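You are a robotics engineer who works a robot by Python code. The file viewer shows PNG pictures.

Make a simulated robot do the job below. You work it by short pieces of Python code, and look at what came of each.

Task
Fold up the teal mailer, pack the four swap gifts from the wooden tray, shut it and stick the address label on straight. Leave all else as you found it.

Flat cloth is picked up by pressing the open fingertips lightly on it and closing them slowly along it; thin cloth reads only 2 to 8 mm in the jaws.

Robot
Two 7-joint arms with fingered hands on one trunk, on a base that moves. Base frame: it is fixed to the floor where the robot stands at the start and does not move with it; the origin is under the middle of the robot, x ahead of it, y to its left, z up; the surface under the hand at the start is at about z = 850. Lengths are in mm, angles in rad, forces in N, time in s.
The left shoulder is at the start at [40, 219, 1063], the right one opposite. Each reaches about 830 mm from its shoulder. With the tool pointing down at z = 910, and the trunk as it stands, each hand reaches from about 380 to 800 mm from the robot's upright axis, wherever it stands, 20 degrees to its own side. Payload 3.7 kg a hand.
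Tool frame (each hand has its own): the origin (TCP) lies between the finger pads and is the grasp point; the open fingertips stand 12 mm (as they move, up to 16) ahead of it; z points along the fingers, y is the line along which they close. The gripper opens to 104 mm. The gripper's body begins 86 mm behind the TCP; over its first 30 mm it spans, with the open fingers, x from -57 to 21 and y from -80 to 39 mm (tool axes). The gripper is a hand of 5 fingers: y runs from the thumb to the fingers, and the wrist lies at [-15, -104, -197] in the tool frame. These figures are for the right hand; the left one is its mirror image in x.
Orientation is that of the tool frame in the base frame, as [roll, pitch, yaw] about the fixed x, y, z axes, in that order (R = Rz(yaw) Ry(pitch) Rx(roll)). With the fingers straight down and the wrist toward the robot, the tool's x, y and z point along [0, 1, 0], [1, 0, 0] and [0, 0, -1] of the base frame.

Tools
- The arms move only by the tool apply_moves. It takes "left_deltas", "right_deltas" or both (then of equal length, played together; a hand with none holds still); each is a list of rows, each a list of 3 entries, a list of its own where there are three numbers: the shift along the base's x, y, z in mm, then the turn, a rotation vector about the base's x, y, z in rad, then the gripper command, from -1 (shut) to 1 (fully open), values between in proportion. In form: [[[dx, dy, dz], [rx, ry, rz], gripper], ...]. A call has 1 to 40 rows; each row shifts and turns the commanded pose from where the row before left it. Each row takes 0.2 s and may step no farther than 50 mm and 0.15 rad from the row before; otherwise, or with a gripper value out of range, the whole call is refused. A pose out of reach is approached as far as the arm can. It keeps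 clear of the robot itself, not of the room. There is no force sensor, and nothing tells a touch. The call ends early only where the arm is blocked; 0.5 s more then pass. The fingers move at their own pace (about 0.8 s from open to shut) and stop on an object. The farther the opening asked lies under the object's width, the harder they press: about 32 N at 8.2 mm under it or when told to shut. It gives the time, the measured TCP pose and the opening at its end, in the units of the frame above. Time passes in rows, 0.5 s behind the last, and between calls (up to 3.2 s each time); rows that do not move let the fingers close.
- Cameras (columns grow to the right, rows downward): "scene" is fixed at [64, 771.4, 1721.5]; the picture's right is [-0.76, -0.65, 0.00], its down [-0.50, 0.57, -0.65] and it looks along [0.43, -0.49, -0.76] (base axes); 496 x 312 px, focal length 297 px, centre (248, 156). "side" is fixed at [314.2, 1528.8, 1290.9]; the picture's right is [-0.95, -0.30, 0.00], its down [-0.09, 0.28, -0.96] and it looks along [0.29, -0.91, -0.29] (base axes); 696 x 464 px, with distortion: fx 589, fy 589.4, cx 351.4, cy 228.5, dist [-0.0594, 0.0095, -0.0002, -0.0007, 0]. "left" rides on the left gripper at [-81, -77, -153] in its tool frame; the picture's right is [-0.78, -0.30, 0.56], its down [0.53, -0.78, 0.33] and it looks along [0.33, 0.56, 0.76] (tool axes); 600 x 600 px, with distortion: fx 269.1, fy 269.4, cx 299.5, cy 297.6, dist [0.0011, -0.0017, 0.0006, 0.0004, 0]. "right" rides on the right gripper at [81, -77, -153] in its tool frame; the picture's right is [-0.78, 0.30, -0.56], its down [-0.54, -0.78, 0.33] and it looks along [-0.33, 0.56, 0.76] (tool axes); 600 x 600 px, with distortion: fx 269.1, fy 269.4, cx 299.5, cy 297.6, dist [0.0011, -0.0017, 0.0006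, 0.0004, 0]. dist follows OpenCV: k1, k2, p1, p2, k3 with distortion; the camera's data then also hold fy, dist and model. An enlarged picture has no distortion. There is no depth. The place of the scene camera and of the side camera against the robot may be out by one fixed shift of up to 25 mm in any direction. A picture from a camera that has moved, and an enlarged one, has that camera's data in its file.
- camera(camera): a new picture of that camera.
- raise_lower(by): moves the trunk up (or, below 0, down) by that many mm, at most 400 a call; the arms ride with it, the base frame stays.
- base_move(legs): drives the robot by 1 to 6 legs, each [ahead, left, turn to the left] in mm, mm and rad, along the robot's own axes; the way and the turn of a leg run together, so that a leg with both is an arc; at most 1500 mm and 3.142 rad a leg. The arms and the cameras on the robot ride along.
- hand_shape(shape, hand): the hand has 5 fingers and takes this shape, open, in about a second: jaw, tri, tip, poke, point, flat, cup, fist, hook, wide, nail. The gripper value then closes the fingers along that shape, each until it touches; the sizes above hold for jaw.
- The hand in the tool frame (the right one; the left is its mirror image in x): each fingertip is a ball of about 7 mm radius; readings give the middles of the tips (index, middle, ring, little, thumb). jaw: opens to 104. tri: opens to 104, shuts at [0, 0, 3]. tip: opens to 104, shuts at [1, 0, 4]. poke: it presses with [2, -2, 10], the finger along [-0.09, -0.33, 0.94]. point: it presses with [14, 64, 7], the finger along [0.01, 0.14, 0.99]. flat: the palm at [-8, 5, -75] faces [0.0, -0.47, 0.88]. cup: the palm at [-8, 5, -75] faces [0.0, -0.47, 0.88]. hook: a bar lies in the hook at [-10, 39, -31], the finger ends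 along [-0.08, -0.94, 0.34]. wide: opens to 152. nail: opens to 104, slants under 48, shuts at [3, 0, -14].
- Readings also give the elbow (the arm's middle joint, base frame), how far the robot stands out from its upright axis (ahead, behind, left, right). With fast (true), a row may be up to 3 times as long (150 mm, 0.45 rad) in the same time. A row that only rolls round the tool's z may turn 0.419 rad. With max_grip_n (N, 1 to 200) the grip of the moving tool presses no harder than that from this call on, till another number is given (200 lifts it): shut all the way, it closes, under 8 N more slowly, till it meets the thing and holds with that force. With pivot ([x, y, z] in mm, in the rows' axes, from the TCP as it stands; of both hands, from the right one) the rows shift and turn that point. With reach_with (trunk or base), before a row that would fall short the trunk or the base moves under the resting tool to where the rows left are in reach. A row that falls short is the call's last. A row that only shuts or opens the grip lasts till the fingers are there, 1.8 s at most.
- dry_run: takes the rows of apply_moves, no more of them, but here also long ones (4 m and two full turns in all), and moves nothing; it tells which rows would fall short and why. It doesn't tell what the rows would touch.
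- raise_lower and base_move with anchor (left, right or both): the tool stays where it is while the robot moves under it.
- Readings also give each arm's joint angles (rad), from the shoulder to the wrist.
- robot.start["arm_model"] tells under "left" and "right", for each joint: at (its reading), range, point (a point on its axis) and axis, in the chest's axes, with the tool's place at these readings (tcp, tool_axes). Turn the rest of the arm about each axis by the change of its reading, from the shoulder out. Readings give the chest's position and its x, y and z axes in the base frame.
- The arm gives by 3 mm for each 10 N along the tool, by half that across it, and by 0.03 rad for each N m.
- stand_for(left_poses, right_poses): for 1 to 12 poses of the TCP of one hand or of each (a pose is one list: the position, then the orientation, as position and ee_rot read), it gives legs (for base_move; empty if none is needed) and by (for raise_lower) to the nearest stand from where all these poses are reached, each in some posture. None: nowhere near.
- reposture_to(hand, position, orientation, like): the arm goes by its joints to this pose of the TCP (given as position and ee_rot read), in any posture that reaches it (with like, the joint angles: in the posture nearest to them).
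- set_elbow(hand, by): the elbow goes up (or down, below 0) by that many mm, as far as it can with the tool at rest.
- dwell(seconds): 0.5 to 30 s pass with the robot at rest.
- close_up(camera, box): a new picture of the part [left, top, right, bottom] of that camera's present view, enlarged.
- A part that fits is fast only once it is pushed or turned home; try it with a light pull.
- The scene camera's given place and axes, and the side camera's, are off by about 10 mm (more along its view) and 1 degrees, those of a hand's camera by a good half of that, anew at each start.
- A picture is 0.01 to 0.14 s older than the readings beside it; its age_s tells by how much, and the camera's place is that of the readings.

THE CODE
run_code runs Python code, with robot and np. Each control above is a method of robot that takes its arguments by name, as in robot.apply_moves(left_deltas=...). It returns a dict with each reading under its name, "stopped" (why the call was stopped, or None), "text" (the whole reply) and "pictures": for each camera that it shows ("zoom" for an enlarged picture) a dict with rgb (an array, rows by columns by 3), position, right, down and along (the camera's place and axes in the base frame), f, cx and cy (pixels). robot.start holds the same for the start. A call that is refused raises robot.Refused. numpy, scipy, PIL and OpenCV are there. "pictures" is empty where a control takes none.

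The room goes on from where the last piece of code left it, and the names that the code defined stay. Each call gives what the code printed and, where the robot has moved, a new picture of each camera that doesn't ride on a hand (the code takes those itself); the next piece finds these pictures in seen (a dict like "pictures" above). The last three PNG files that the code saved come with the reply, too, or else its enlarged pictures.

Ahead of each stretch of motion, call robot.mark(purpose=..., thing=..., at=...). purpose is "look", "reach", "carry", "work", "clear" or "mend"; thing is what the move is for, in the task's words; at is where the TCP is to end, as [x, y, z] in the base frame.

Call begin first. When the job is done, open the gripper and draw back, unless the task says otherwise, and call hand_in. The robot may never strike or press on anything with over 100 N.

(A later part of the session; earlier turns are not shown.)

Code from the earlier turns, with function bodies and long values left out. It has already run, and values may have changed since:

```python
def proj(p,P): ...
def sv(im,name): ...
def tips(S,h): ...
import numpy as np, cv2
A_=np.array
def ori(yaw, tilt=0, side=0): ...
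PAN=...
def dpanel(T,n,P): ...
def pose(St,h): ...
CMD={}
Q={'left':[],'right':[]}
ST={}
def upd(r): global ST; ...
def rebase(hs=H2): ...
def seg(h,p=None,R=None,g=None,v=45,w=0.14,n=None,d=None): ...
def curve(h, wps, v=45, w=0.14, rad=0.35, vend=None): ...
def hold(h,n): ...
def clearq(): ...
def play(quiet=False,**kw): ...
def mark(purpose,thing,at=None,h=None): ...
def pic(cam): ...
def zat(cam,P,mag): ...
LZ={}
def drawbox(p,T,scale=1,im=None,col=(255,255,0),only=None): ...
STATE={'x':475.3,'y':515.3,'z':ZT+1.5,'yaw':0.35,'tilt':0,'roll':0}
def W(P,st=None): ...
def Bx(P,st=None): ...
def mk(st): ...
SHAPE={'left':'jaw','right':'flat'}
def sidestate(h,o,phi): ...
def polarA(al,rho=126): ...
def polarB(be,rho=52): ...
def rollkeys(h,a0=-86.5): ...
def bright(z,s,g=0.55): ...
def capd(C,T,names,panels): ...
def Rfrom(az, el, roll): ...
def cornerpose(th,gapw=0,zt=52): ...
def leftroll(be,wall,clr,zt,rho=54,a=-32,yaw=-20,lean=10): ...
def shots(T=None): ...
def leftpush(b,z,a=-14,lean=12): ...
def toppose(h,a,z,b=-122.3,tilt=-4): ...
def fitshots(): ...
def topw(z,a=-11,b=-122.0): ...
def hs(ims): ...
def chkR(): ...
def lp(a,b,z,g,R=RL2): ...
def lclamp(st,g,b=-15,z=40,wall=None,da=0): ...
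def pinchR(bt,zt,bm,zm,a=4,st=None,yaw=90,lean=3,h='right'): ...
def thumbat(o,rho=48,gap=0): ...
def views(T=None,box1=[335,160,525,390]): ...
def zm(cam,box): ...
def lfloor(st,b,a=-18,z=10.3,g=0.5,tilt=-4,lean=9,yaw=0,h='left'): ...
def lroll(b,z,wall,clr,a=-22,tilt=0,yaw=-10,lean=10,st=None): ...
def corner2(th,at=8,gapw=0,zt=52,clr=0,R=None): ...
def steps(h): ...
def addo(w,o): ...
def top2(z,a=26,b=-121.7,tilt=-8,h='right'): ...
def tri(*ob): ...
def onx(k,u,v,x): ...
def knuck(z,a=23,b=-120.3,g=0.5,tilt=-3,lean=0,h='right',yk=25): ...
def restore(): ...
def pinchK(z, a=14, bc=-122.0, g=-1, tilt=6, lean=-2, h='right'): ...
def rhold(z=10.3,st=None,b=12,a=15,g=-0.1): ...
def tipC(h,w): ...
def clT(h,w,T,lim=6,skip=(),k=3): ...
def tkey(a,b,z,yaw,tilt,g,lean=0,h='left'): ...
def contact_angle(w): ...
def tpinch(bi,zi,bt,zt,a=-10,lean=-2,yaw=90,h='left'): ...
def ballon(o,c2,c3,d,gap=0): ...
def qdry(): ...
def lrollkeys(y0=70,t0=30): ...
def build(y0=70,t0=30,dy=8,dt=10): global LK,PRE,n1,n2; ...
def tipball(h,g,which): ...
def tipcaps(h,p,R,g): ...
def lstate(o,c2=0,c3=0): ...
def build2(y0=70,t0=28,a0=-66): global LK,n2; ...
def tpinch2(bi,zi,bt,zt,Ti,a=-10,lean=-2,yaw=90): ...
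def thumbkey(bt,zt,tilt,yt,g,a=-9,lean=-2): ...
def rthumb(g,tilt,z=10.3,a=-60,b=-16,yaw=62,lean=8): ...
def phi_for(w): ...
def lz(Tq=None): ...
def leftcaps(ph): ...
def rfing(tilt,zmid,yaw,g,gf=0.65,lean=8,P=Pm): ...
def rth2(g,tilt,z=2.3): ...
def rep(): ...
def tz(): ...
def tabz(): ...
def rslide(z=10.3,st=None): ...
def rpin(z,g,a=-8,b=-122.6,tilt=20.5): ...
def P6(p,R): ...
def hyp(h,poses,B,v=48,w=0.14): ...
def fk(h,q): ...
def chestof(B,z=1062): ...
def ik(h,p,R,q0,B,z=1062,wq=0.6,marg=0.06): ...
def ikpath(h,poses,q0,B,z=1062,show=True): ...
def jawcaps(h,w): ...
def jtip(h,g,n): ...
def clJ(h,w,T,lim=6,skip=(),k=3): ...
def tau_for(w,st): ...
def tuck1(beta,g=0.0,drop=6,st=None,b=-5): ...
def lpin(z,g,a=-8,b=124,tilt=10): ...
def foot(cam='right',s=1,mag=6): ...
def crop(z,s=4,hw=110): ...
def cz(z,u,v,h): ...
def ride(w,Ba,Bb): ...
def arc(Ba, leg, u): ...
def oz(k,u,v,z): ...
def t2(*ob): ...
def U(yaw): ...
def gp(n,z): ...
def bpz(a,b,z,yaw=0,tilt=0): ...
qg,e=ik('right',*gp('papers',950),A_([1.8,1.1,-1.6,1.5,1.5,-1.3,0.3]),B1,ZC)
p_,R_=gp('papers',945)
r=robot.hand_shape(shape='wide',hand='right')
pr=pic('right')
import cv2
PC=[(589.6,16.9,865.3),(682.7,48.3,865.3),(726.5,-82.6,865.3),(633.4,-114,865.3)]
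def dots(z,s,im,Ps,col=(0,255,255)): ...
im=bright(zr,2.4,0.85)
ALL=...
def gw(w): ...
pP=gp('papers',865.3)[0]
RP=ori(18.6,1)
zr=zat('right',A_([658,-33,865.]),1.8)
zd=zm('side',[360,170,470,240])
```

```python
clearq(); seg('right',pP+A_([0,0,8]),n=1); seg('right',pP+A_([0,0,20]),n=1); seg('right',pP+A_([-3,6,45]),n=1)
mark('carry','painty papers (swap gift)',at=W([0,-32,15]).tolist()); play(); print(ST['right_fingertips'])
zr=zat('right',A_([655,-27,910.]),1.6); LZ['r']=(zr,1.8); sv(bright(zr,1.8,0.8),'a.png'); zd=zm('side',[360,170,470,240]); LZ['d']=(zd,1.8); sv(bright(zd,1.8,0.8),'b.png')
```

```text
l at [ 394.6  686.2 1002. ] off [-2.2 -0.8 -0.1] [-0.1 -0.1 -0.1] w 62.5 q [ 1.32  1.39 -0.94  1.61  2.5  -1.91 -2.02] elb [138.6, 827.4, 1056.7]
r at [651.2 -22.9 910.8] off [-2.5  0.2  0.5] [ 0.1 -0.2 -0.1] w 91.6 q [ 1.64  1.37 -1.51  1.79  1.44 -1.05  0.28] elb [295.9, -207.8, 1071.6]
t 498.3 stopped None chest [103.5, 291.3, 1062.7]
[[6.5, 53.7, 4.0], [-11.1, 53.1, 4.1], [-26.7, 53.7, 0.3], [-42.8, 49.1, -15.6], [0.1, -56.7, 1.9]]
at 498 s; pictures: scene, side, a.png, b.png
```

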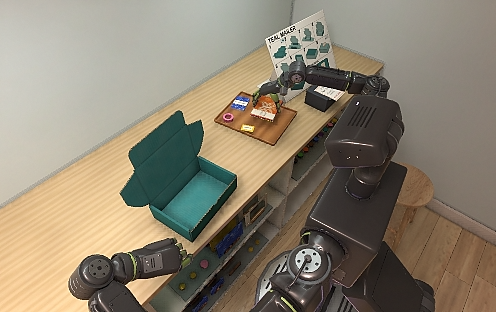

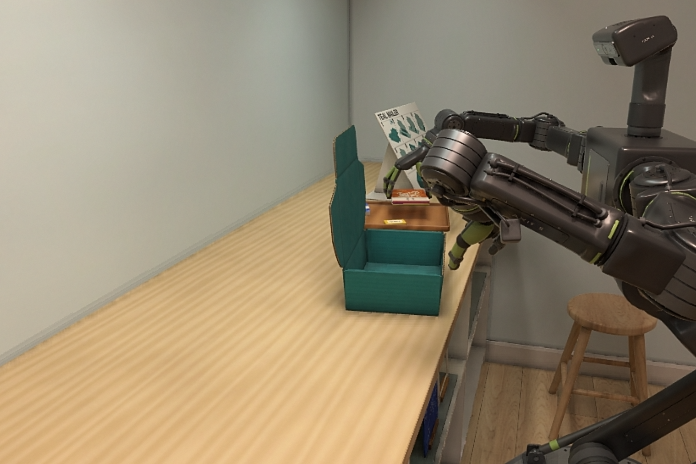

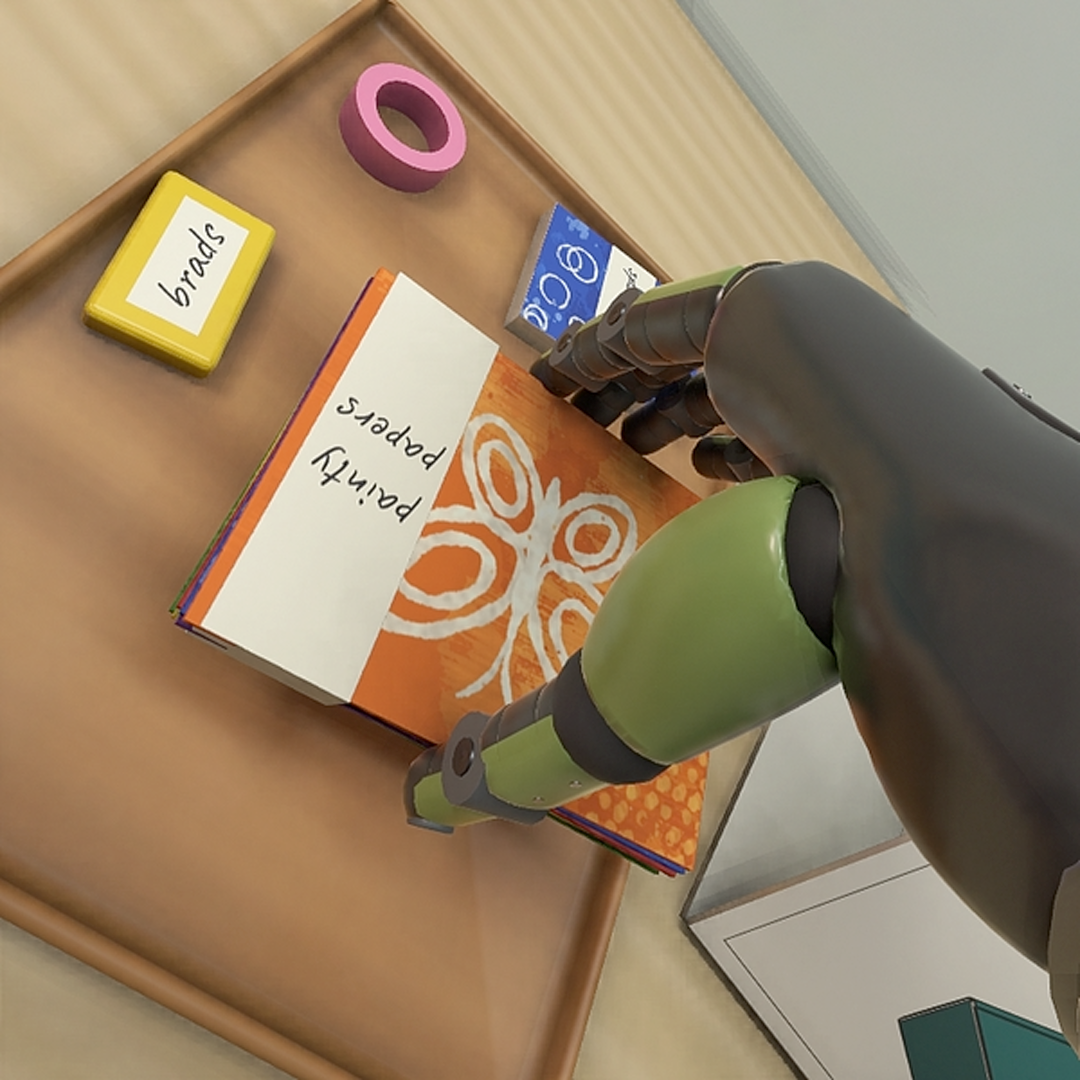

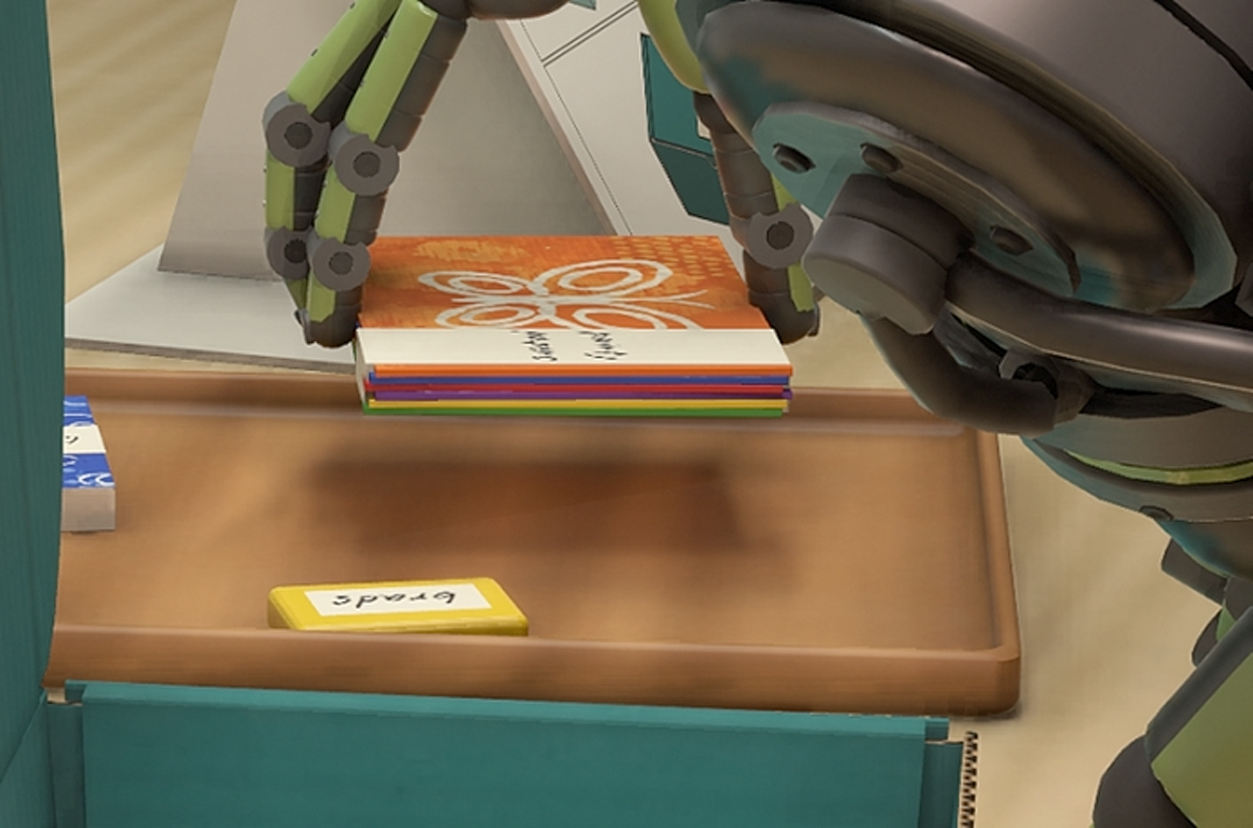

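```python
p_,R_=pose(ST,'right')[:2]
loc={}
for nm,r_,d_ in (('P3',(190,622),(791,365)),('P4',(381,267),(373,366)),('P2',(692,868),(719,236))):
    P,e=t2(('r',*r_),('d',*d_)); loc[nm]=(P-p_)@R_; print(nm,P,e,loc[nm].round(1))
cen=(loc['P4']+loc['P2'])/2; print('centre in tool',cen.round(1),'yaw',np.degrees(np.arctan2(*(loc['P4']-loc['P3'])[[0,1]])))
T=mk(STATE)
def gj(w): return 2*w/104-1
clearq()
tgt=bpz(1,-36-cen[0],17.5,0,1)
curve('right',[(A_([605,170,975.]),ori(13,1),gw(86)),(bpz(-6,-170,122,0,1)+(gw(86),)),(bpz(0,-36-cen[0],118,0,1)+(gw(86),)),(bpz(1,-36-cen[0],95,0,1)+(gw(86),))],v=42,vend=15)
print(len(Q['right']),steps('right'),qdry())
def papersd(w):
    g_=np.array([[x,y,z] for x in np.linspace(-69,69,12) for y in (-49,0,49) for z in (0,12)])+cen
    Pw=w[0]+g_@w[1].T
    return round(min(dpanel(T,k,Pw).min() for k in T if k in PAN),1)
for w in Q['right']+[tgt+(0,)]: print(Bx(w[0]).round(0),clJ('right',(w[0],w[1],gj(98)),T,lim=25,k=2),papersd(w))
```

```text
P3 [582.1  19.6 910.2] 0.0 [ 62.2 -52.1  -0.5]
P4 [674.4  51.6 910.5] 0.9 [63.3 45.6  1.2]
P2 [ 624.4 -106.9  910.3] 0.6 [-71.2 -52.   -0.6]
centre in tool [-3.9 -3.2  0.3] yaw 0.660391700437671
13 (np.float64(41.642729367484804), np.float64(0.025138038126029463)) every row is in reach
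[  17. -471.   74.] [] 233.3
[  13. -431.   87.] [] 193.8
[   8. -392.   99.] [] 155.0
[   4. -352.  112.] [] 117.7
[   1. -312.  121.] [] 83.4
[  -2. -271.  124.] [] 57.7
[  -4. -229.  123.] [] 47.5
[  -5. -187.  122.] [] 31.2
[  -5. -146.  121.] [] 30.3
[  -3. -104.  120.] [] 28.8
[ -1. -63. 119.] [(24.6, 'ring', 'lid'), (24.8, 'middleD', 'lid')] 27.6
[  0. -33. 115.] [(22.9, 'ring', 'lid'), (23.0, 'middleD', 'lid')] 27.0
[  1. -32.  95.] [(20.6, 'ring', 'lid'), (20.8, 'middleD', 'lid')] 13.6
[  1. -32.  18.] [(4.0, 'middle', 'floor'), (4.0, 'thumb', 'floor')] 1.3
at 498 s; pictures: scene, side
```

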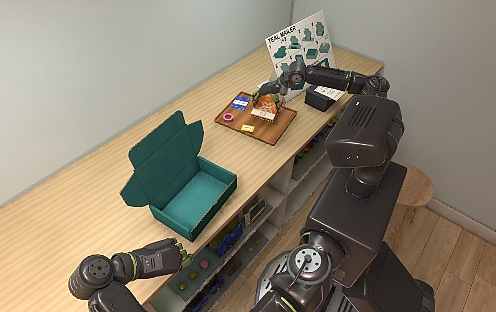

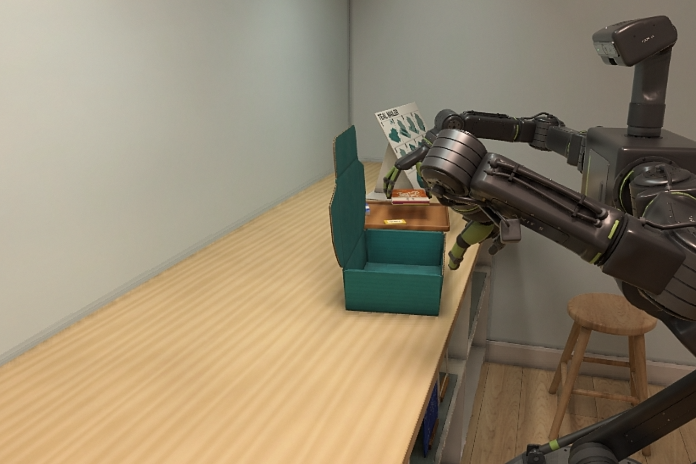

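```python
play(); views(mk(STATE),[290,150,480,330]); print(ST['right_fingertips'])
```

```text
l at [ 395.4  688.2 1001.6] off [-1.4  1.2 -0.5] [-0.2  0.  -0.1] w 62.5 q [ 1.32  1.39 -0.94  1.62  2.5  -1.91 -2.02] elb [138.5, 830.5, 1058.0]
r at [567.9 446.4 941.9] off [ 1.1 -0.9 -2.6] [ 0.1 -0.1  0.1] w 91.5 q [ 1.8   0.07 -1.57  1.63  1.13 -1.56  1.56] elb [478.3, 118.7, 1134.2]
t 501.9 stopped None chest [102.8, 293.5, 1064.0]
[[6.5, 53.7, 4.0], [-11.1, 53.1, 4.1], [-28.1, 52.3, 0.3], [-42.8, 49.1, -15.6], [-1.4, -57.7, 2.8]]
at 502 s; pictures: scene, side, a.png, b.png
```

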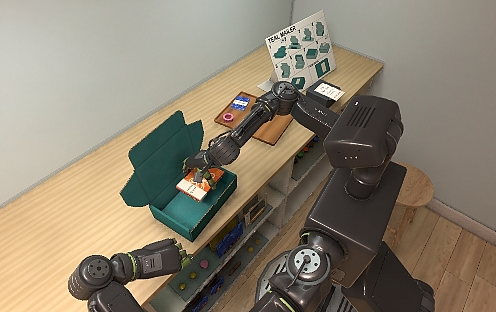

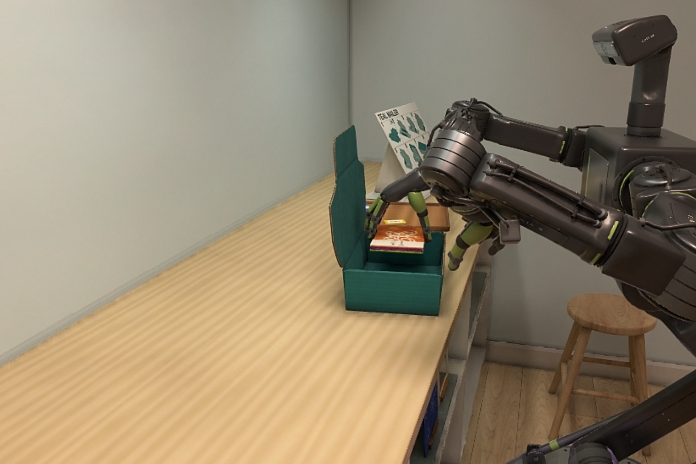

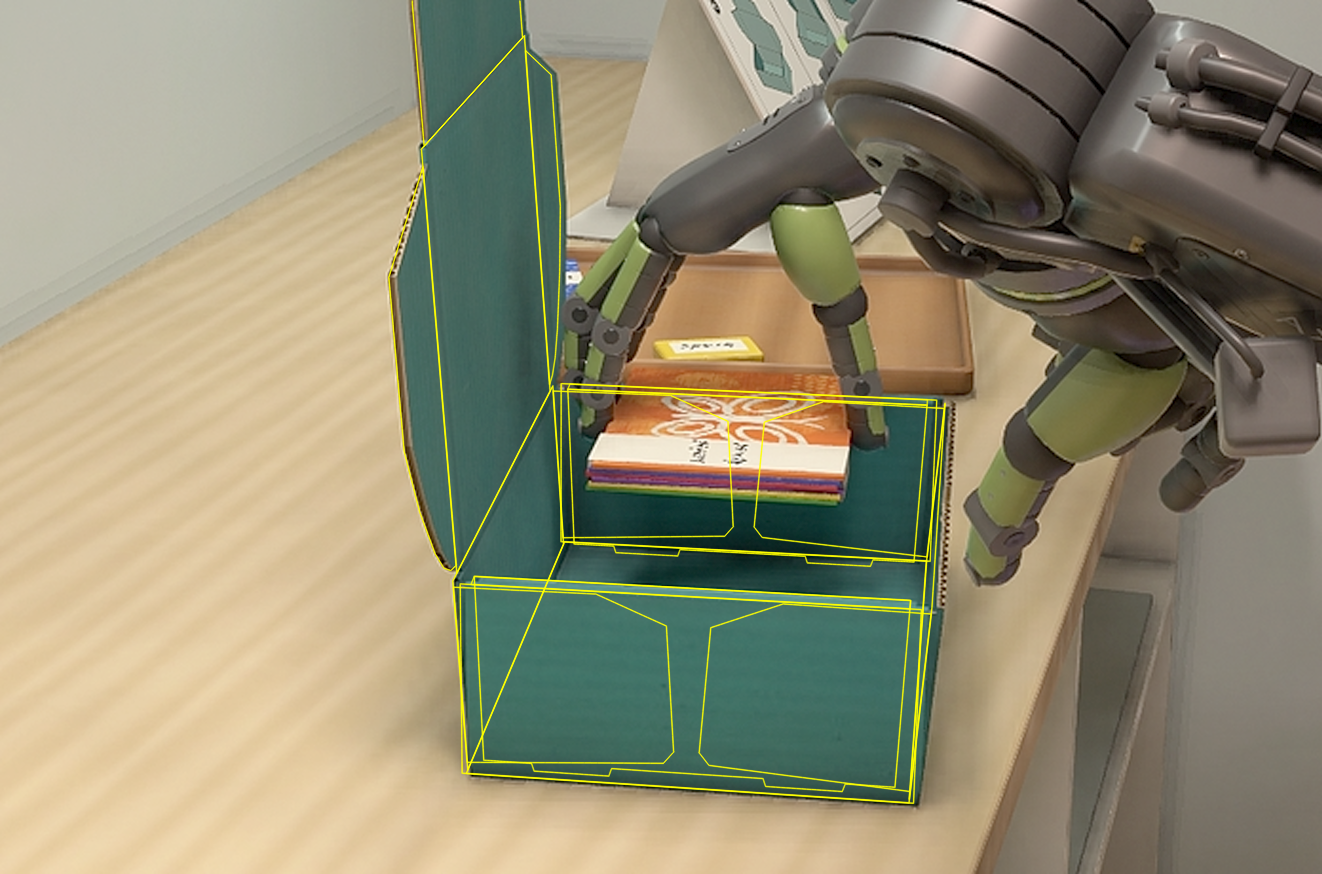

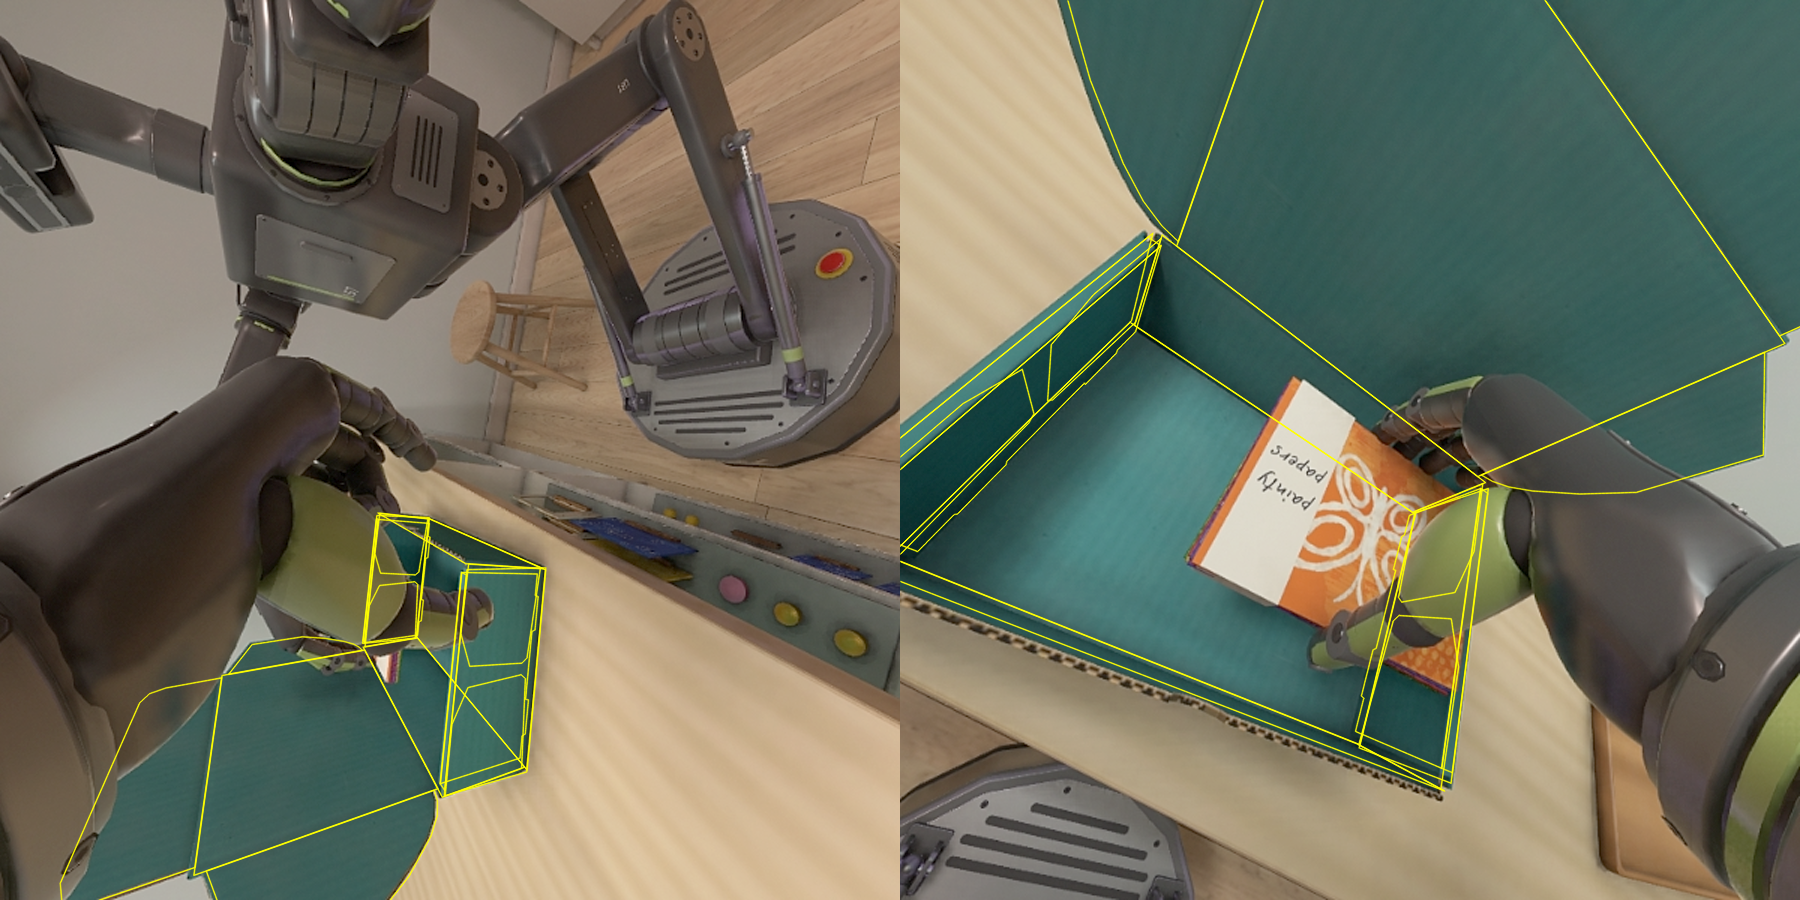

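```python
clearq(); t_=bpz(0,-31,17.5,0,1)
curve('right',[(t_[0],t_[1],gw(86))],v=25,vend=6)
print(len(Q['right']),steps('right'),qdry()); play(); print(ST['right_fingertips'],Bx(tips(ST,'right')).round(1))
pr=pic('right'); LZ['r']=(pr,2); sv(drawbox(pr,mk(STATE),2,bright(pr,2,0.7)),'a.png')
```

```text
5 (np.float64(22.391189928435193), np.float64(0.0)) every row is in reach
l at [ 395.4  688.2 1001.6] off [-1.4  1.2 -0.5] [-0.2  0.  -0.1] w 62.5 q [ 1.33  1.39 -0.93  1.61  2.5  -1.91 -2.01] elb [138.9, 830.7, 1056.4]
r at [564.3 448.1 866.1] off [-1.3 -0.1 -0.9] [-0.1  0.   0.1] w 91.4 q [ 1.68  0.06 -1.69  1.67  1.   -1.49  1.66] elb [483.4, 125.8, 1093.7]
t 503.2 stopped None chest [102.8, 293.5, 1061.2]
[[6.5, 53.7, 4.0], [-11.1, 53.1, 4.1], [-28.1, 52.3, 0.3], [-42.8, 49.1, -15.6], [-1.4, -57.7, 2.8]] [[ 52.4 -24.4  13.5]
 [ 51.9 -42.   13.4]
 [ 51.  -58.9  17.2]
 [ 47.6 -73.6  33.1]
 [-59.  -32.4  12.8]]
at 503 s; pictures: scene, side, a.png
```

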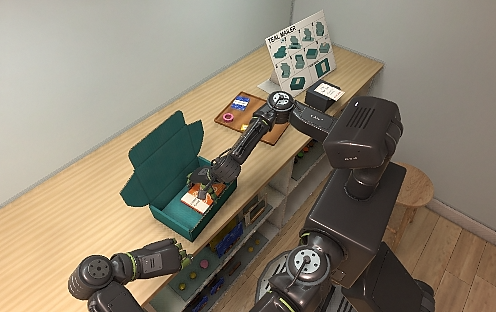

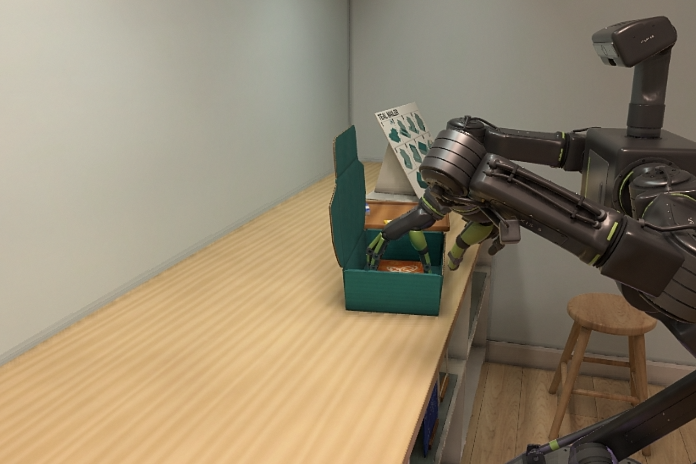

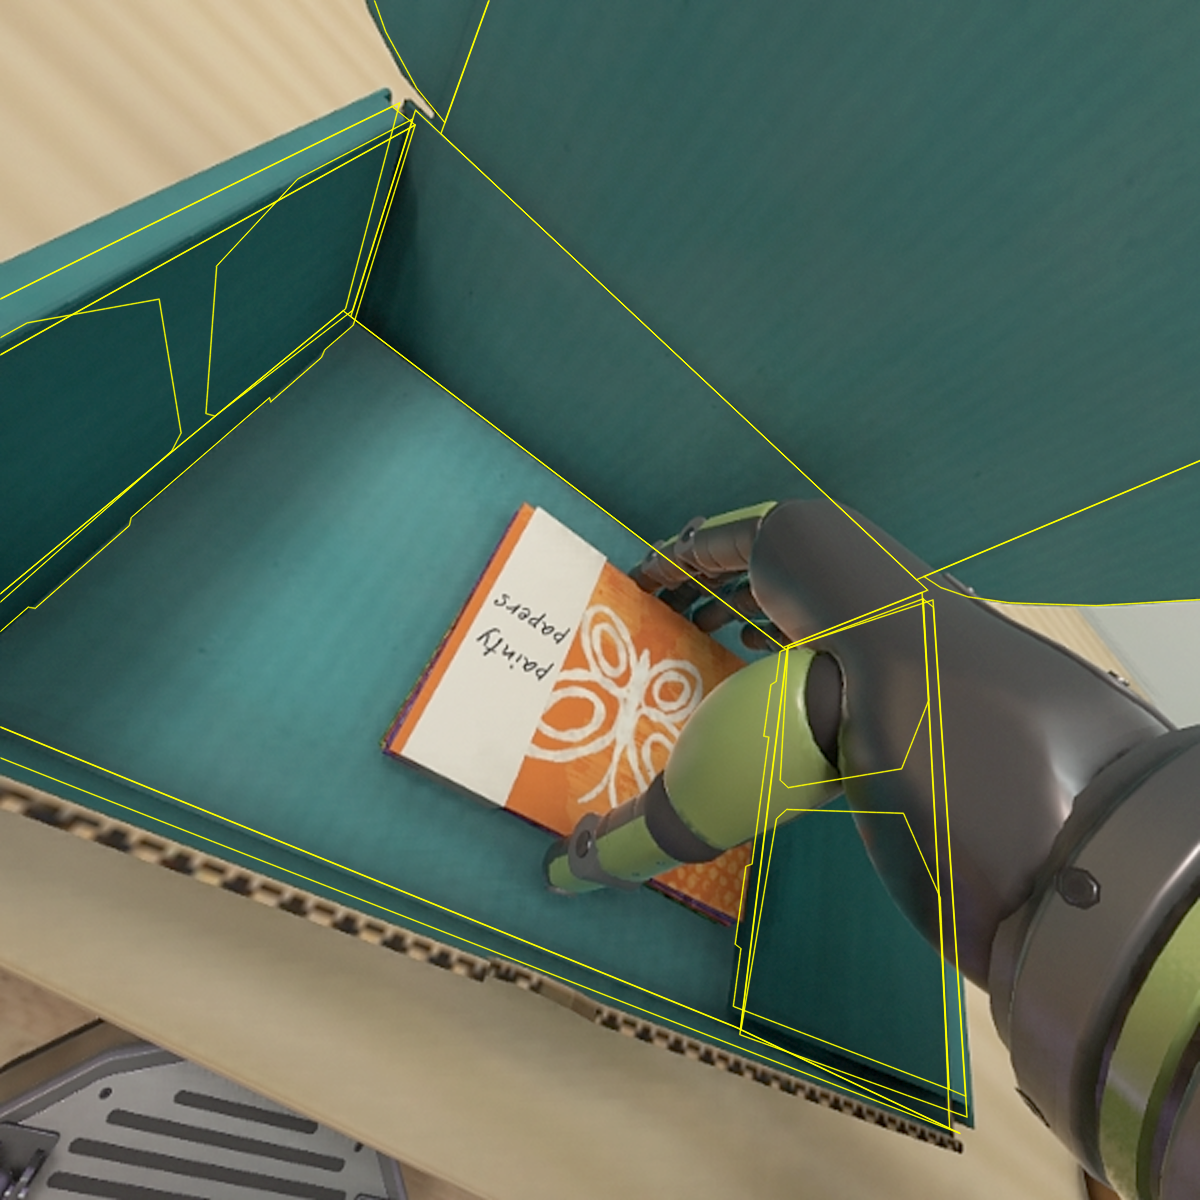

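```python
STATE['front']=83
clearq(); t_=bpz(1,-31,16.3,0,1); seg('right',t_[0],t_[1],gw(86),n=1); seg('right',g=gw(107),n=1); hold('right',1)
seg('right',bpz(1,-31,34)[0],n=1)
pC=gp('cards',866)[0]; RCd=ori(-69,0.5)
n0=len(Q['right'])
curve('right',[bpz(-2,-34,108,0,1)+(gw(104),),bpz(-12,-170,125,-8,1)+(gw(102),),(A_([650,170,965.]),ori(-35),gw(102)),(pC+A_([-8,12,70]),RCd,gw(102)),(pC+A_([0,0,30]),RCd,gw(102)),(pC,RCd,gw(102))],v=45,vend=8)
print(len(Q['right']),steps('right'),qdry())
T=mk(STATE)
for w in Q['right']: print(w[0].round(0),Bx(w[0]).round(0),clJ('right',(w[0],w[1],gj(104)),T,lim=20,k=2))
```

```text
21 (np.float64(44.087913726959215), np.float64(0.13716239826165047)) every row is in reach
[567. 448. 866.] [  1. -31.  16.] [(2.8, 'middle', 'floor'), (2.8, 'thumb', 'floor')]
[567. 448. 866.] [  1. -31.  16.] [(2.8, 'middle', 'floor'), (2.8, 'thumb', 'floor')]
[567. 448. 866.] [  1. -31.  16.] [(2.8, 'middle', 'floor'), (2.8, 'thumb', 'floor')]
[567. 448. 884.] [  1. -31.  34.] [(13.6, 'ring', 'back'), (14.2, 'middle', 'back')]
[565. 446. 928.] [ -1. -33.  78.] [(18.2, 'ring', 'back'), (18.2, 'ring', 'lid')]
[566. 423. 960.] [ -4. -56. 111.] []
[568. 379. 966.] [ -7. -99. 116.] []
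[572. 336. 971.] [  -9. -143.  121.] []
[584. 293. 973.] [  -4. -187.  123.] []
[601. 259. 971.] [   8. -223.  122.] []
[618. 228. 969.] [  21. -257.  119.] []
[636. 196. 967.] [  34. -291.  117.] []
[658. 162. 963.] [  51. -327.  113.] []
[684. 127. 958.] [  72. -366.  108.] []
[712.  93. 952.] [  95. -404.  103.] []
[739.  58. 946.] [ 117. -441.   97.] []
[766.  24. 941.] [ 139. -479.   91.] []
[790.  -7. 926.] [ 158. -513.   76.] []
[796. -15. 895.] [ 163. -522.   45.] []
[796. -16. 876.] [ 163. -523.   27.] [(15.8, 'middle', 'table'), (16.8, 'index', 'table')]
[796. -16. 866.] [ 163. -523.   16.] [(5.5, 'middle', 'table'), (6.5, 'index', 'table')]
at 503 s; pictures: scene, side
```

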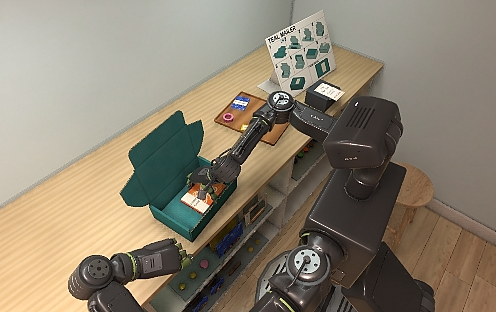

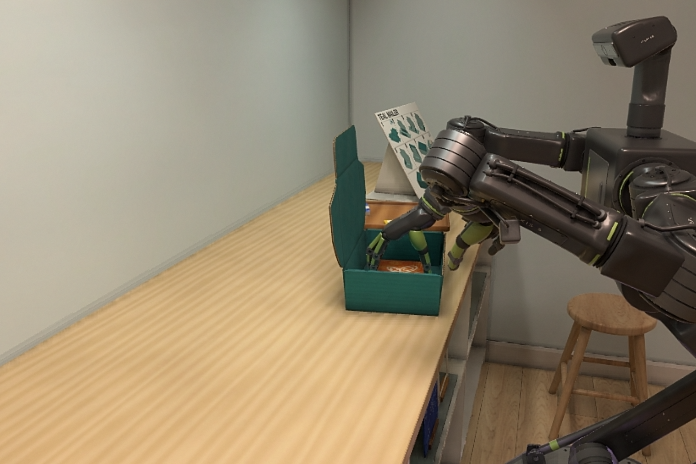

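```python
QQ=list(Q['right'])
clearq(); Q['right']+=QQ[:2]; mark('clear','painty papers (swap gift)',h='right'); play(); print(ST['right_fingertips'])
clearq(); Q['right']+=QQ[3:-3]+[(pC+A_([0,0,36]),RCd,gw(102)),(pC+A_([0,0,26]),RCd,gw(102))]; print(steps('right')); mark('reach','trading cards (swap gift)',at=pC.tolist()); play()
print(ST['right_fingertips'],tips(ST,'right').round(1))
zr=zat('right',A_([794,-16,865.]),2.0); LZ['r']=(zr,1.8); sv(dots(zr,1.8,bright(zr,1.8,0.8),ALL),'a.png')
zs=zm('scene',[110,110,260,250]); sv(drawbox(zs,mk(STATE),2.2,bright(zs,2.2,0.8)),'b.png')
```

```text
l at [ 395.4  688.2 1001.6] off [-1.4  1.2 -0.5] [-0.2  0.  -0.1] w 62.5 q [ 1.33  1.39 -0.93  1.61  2.5  -1.91 -2.01] elb [138.9, 830.7, 1056.4]
r at [566.5 447.4 865.5] off [-0.1 -0.9 -0.3] [-0.   0.   0.1] w 107.1 q [ 1.68  0.06 -1.69  1.66  1.   -1.49  1.66] elb [484.9, 126.3, 1095.2]
t 504.7 stopped None chest [102.7, 293.4, 1061.2]
[[5.9, 58.9, 2.9], [-10.6, 59.8, 2.0], [-27.5, 61.4, -1.1], [-43.1, 58.0, -20.2], [0.0, -60.9, 0.8]]
(np.float64(44.087913726959215), np.float64(0.13716239826165047))
l at [ 395.2  688.  1001.8] off [-1.6  1.  -0.3] [-0.1 -0.1 -0.1] w 62.5 q [ 1.32  1.4  -0.94  1.61  2.5  -1.91 -2.02] elb [139.3, 829.5, 1054.1]
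r at [796.3 -15.6 891.9] off [ 0.1  0.1 -0.1] [ 0.1  0.2 -0.1] w 102.5 q [ 1.67  0.55 -1.7   0.85  1.03 -1.61  1.63] elb [471.9, -28.5, 1088.1]
t 508.5 stopped None chest [103.8, 291.9, 1061.9]
[[5.3, 57.6, 3.0], [-10.4, 58.9, 3.3], [-27.9, 59.0, 0.0], [-43.1, 56.6, -18.9], [0.5, -59.1, 1.4]] [[821.8 -67.5 889.2]
 [807.6 -74.4 889. ]
 [791.3 -80.7 892.3]
 [776.3 -83.7 911.2]
 [775.7  39.8 890.2]]
at 508 s; pictures: scene, side, a.png, b.png
```

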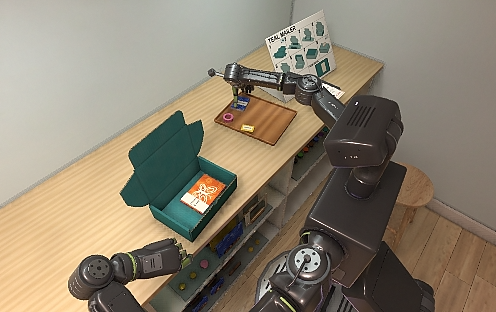

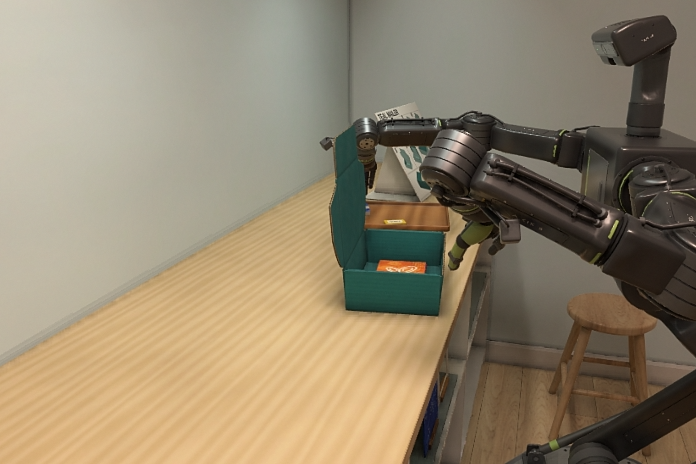

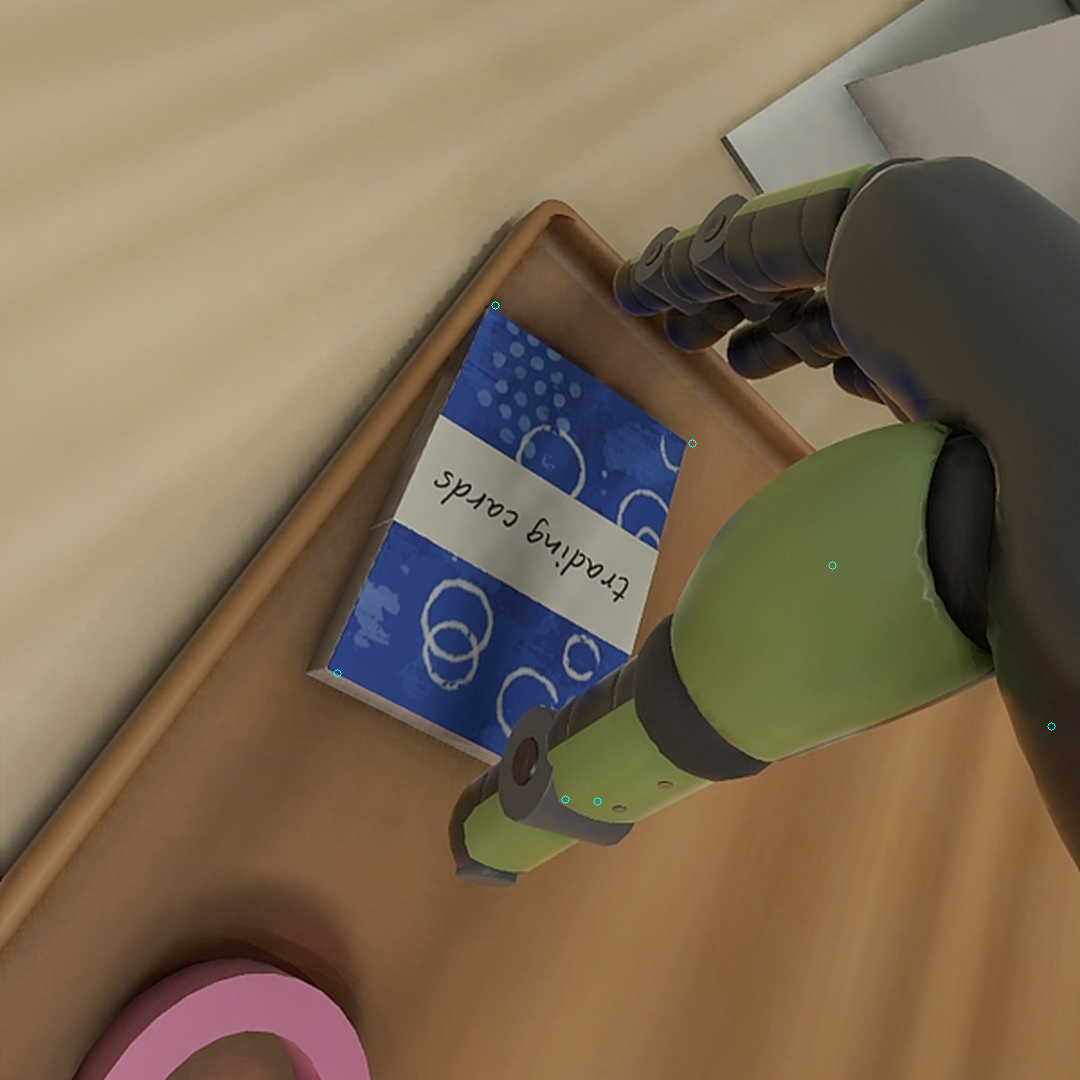

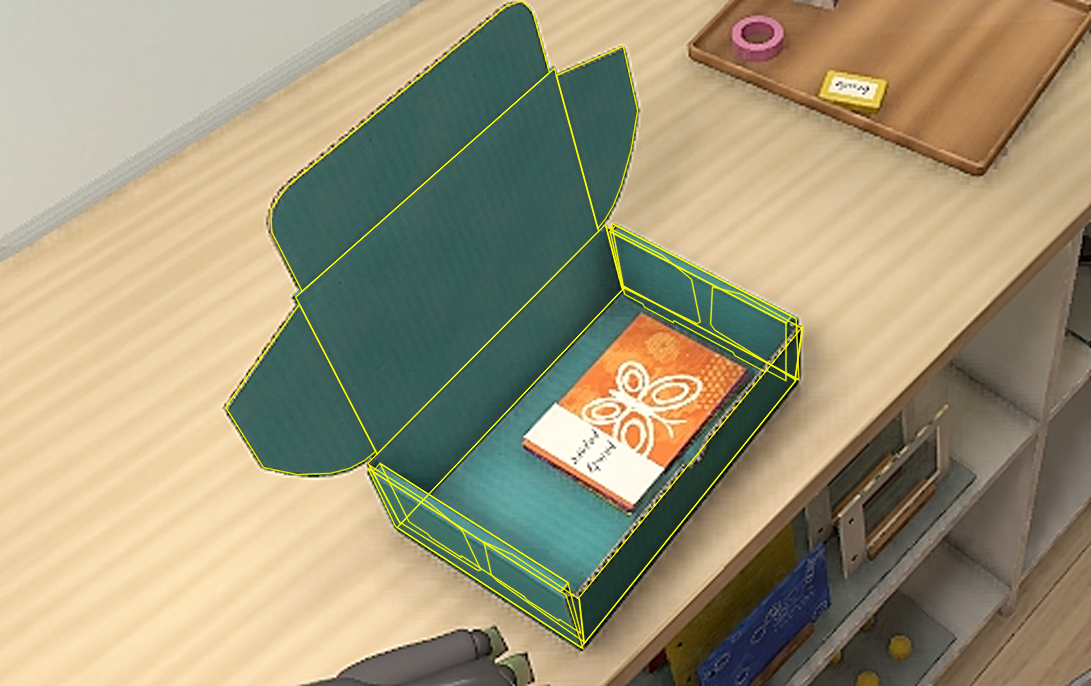

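```python
pC=pC+A_([0.5,0.3,-0.7])
clearq(); seg('right',pC+A_([0,0,10]),RCd,gw(99),n=1); seg('right',pC+A_([0,0,3]),n=1); seg('right',pC,n=1); hold('right',1); seg('right',g=gw(76),n=1); hold('right',1)
play(max_grip_n=14); print(ST['right_fingertips'],tips(ST,'right').round(1))
clearq(); seg('right',pC+A_([0,0,8]),n=1); seg('right',pC+A_([-1,0,20]),n=1); seg('right',pC+A_([-8,8,45]),n=1)
mark('carry','trading cards (swap gift)',at=W([0,72,16]).tolist()); play(); print(ST['right_fingertips'])
zr=zat('right',pC+A_([-8,8,45]),2.0); LZ['r']=(zr,1.8); sv(bright(zr,1.8,0.8),'a.png')
zs=zm('scene',[210,70,290,130]); LZ['s']=(zs,2.2); sv(bright(zs,2.2,0.8),'b.png')
```

```text
l at [ 395.5  688.  1001.6] off [-1.3  1.  -0.5] [-0.2  0.  -0.1] w 62.5 q [ 1.32  1.4  -0.94  1.61  2.5  -1.91 -2.03] elb [138.5, 831.0, 1056.5]
r at [796.7 -14.9 866.7] off [0.  0.5 1.4] [0.  0.1 0. ] w 91.4 q [ 1.64  0.55 -1.74  0.86  1.05 -1.57  1.67] elb [471.6, -29.8, 1080.8]
t 510.6 stopped None chest [104.2, 292.2, 1063.0]
[[5.5, 51.3, 5.0], [-11.6, 52.9, 3.3], [-28.1, 50.3, 1.1], [-41.8, 47.1, -14.8], [-0.1, -49.4, 4.4]] [[820.2 -60.8 862.1]
 [804.9 -68.5 863.8]
 [788.5 -71.9 866. ]
 [774.6 -73.8 881.9]
 [778.9  31.1 861.9]]
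l at [ 395.2  688.1 1001.7] off [-1.6  1.1 -0.4] [-0.1 -0.1 -0.1] w 62.5 q [ 1.32  1.4  -0.94  1.61  2.5  -1.91 -2.03] elb [138.2, 830.5, 1058.0]
r at [790.8  -8.1 911.1] off [ 2.1 -0.7  0.8] [ 0.1  0.1 -0.1] w 91.4 q [ 1.71  0.56 -1.71  0.91  1.05 -1.66  1.64] elb [469.0, -34.4, 1100.1]
t 511.7 stopped None chest [104.2, 292.2, 1063.0]
[[5.5, 51.3, 5.0], [-11.6, 52.9, 3.3], [-28.1, 50.3, 1.1], [-41.2, 47.9, -15.0], [1.0, -48.3, 4.1]]
at 512 s; pictures: scene, side, a.png, b.png
```

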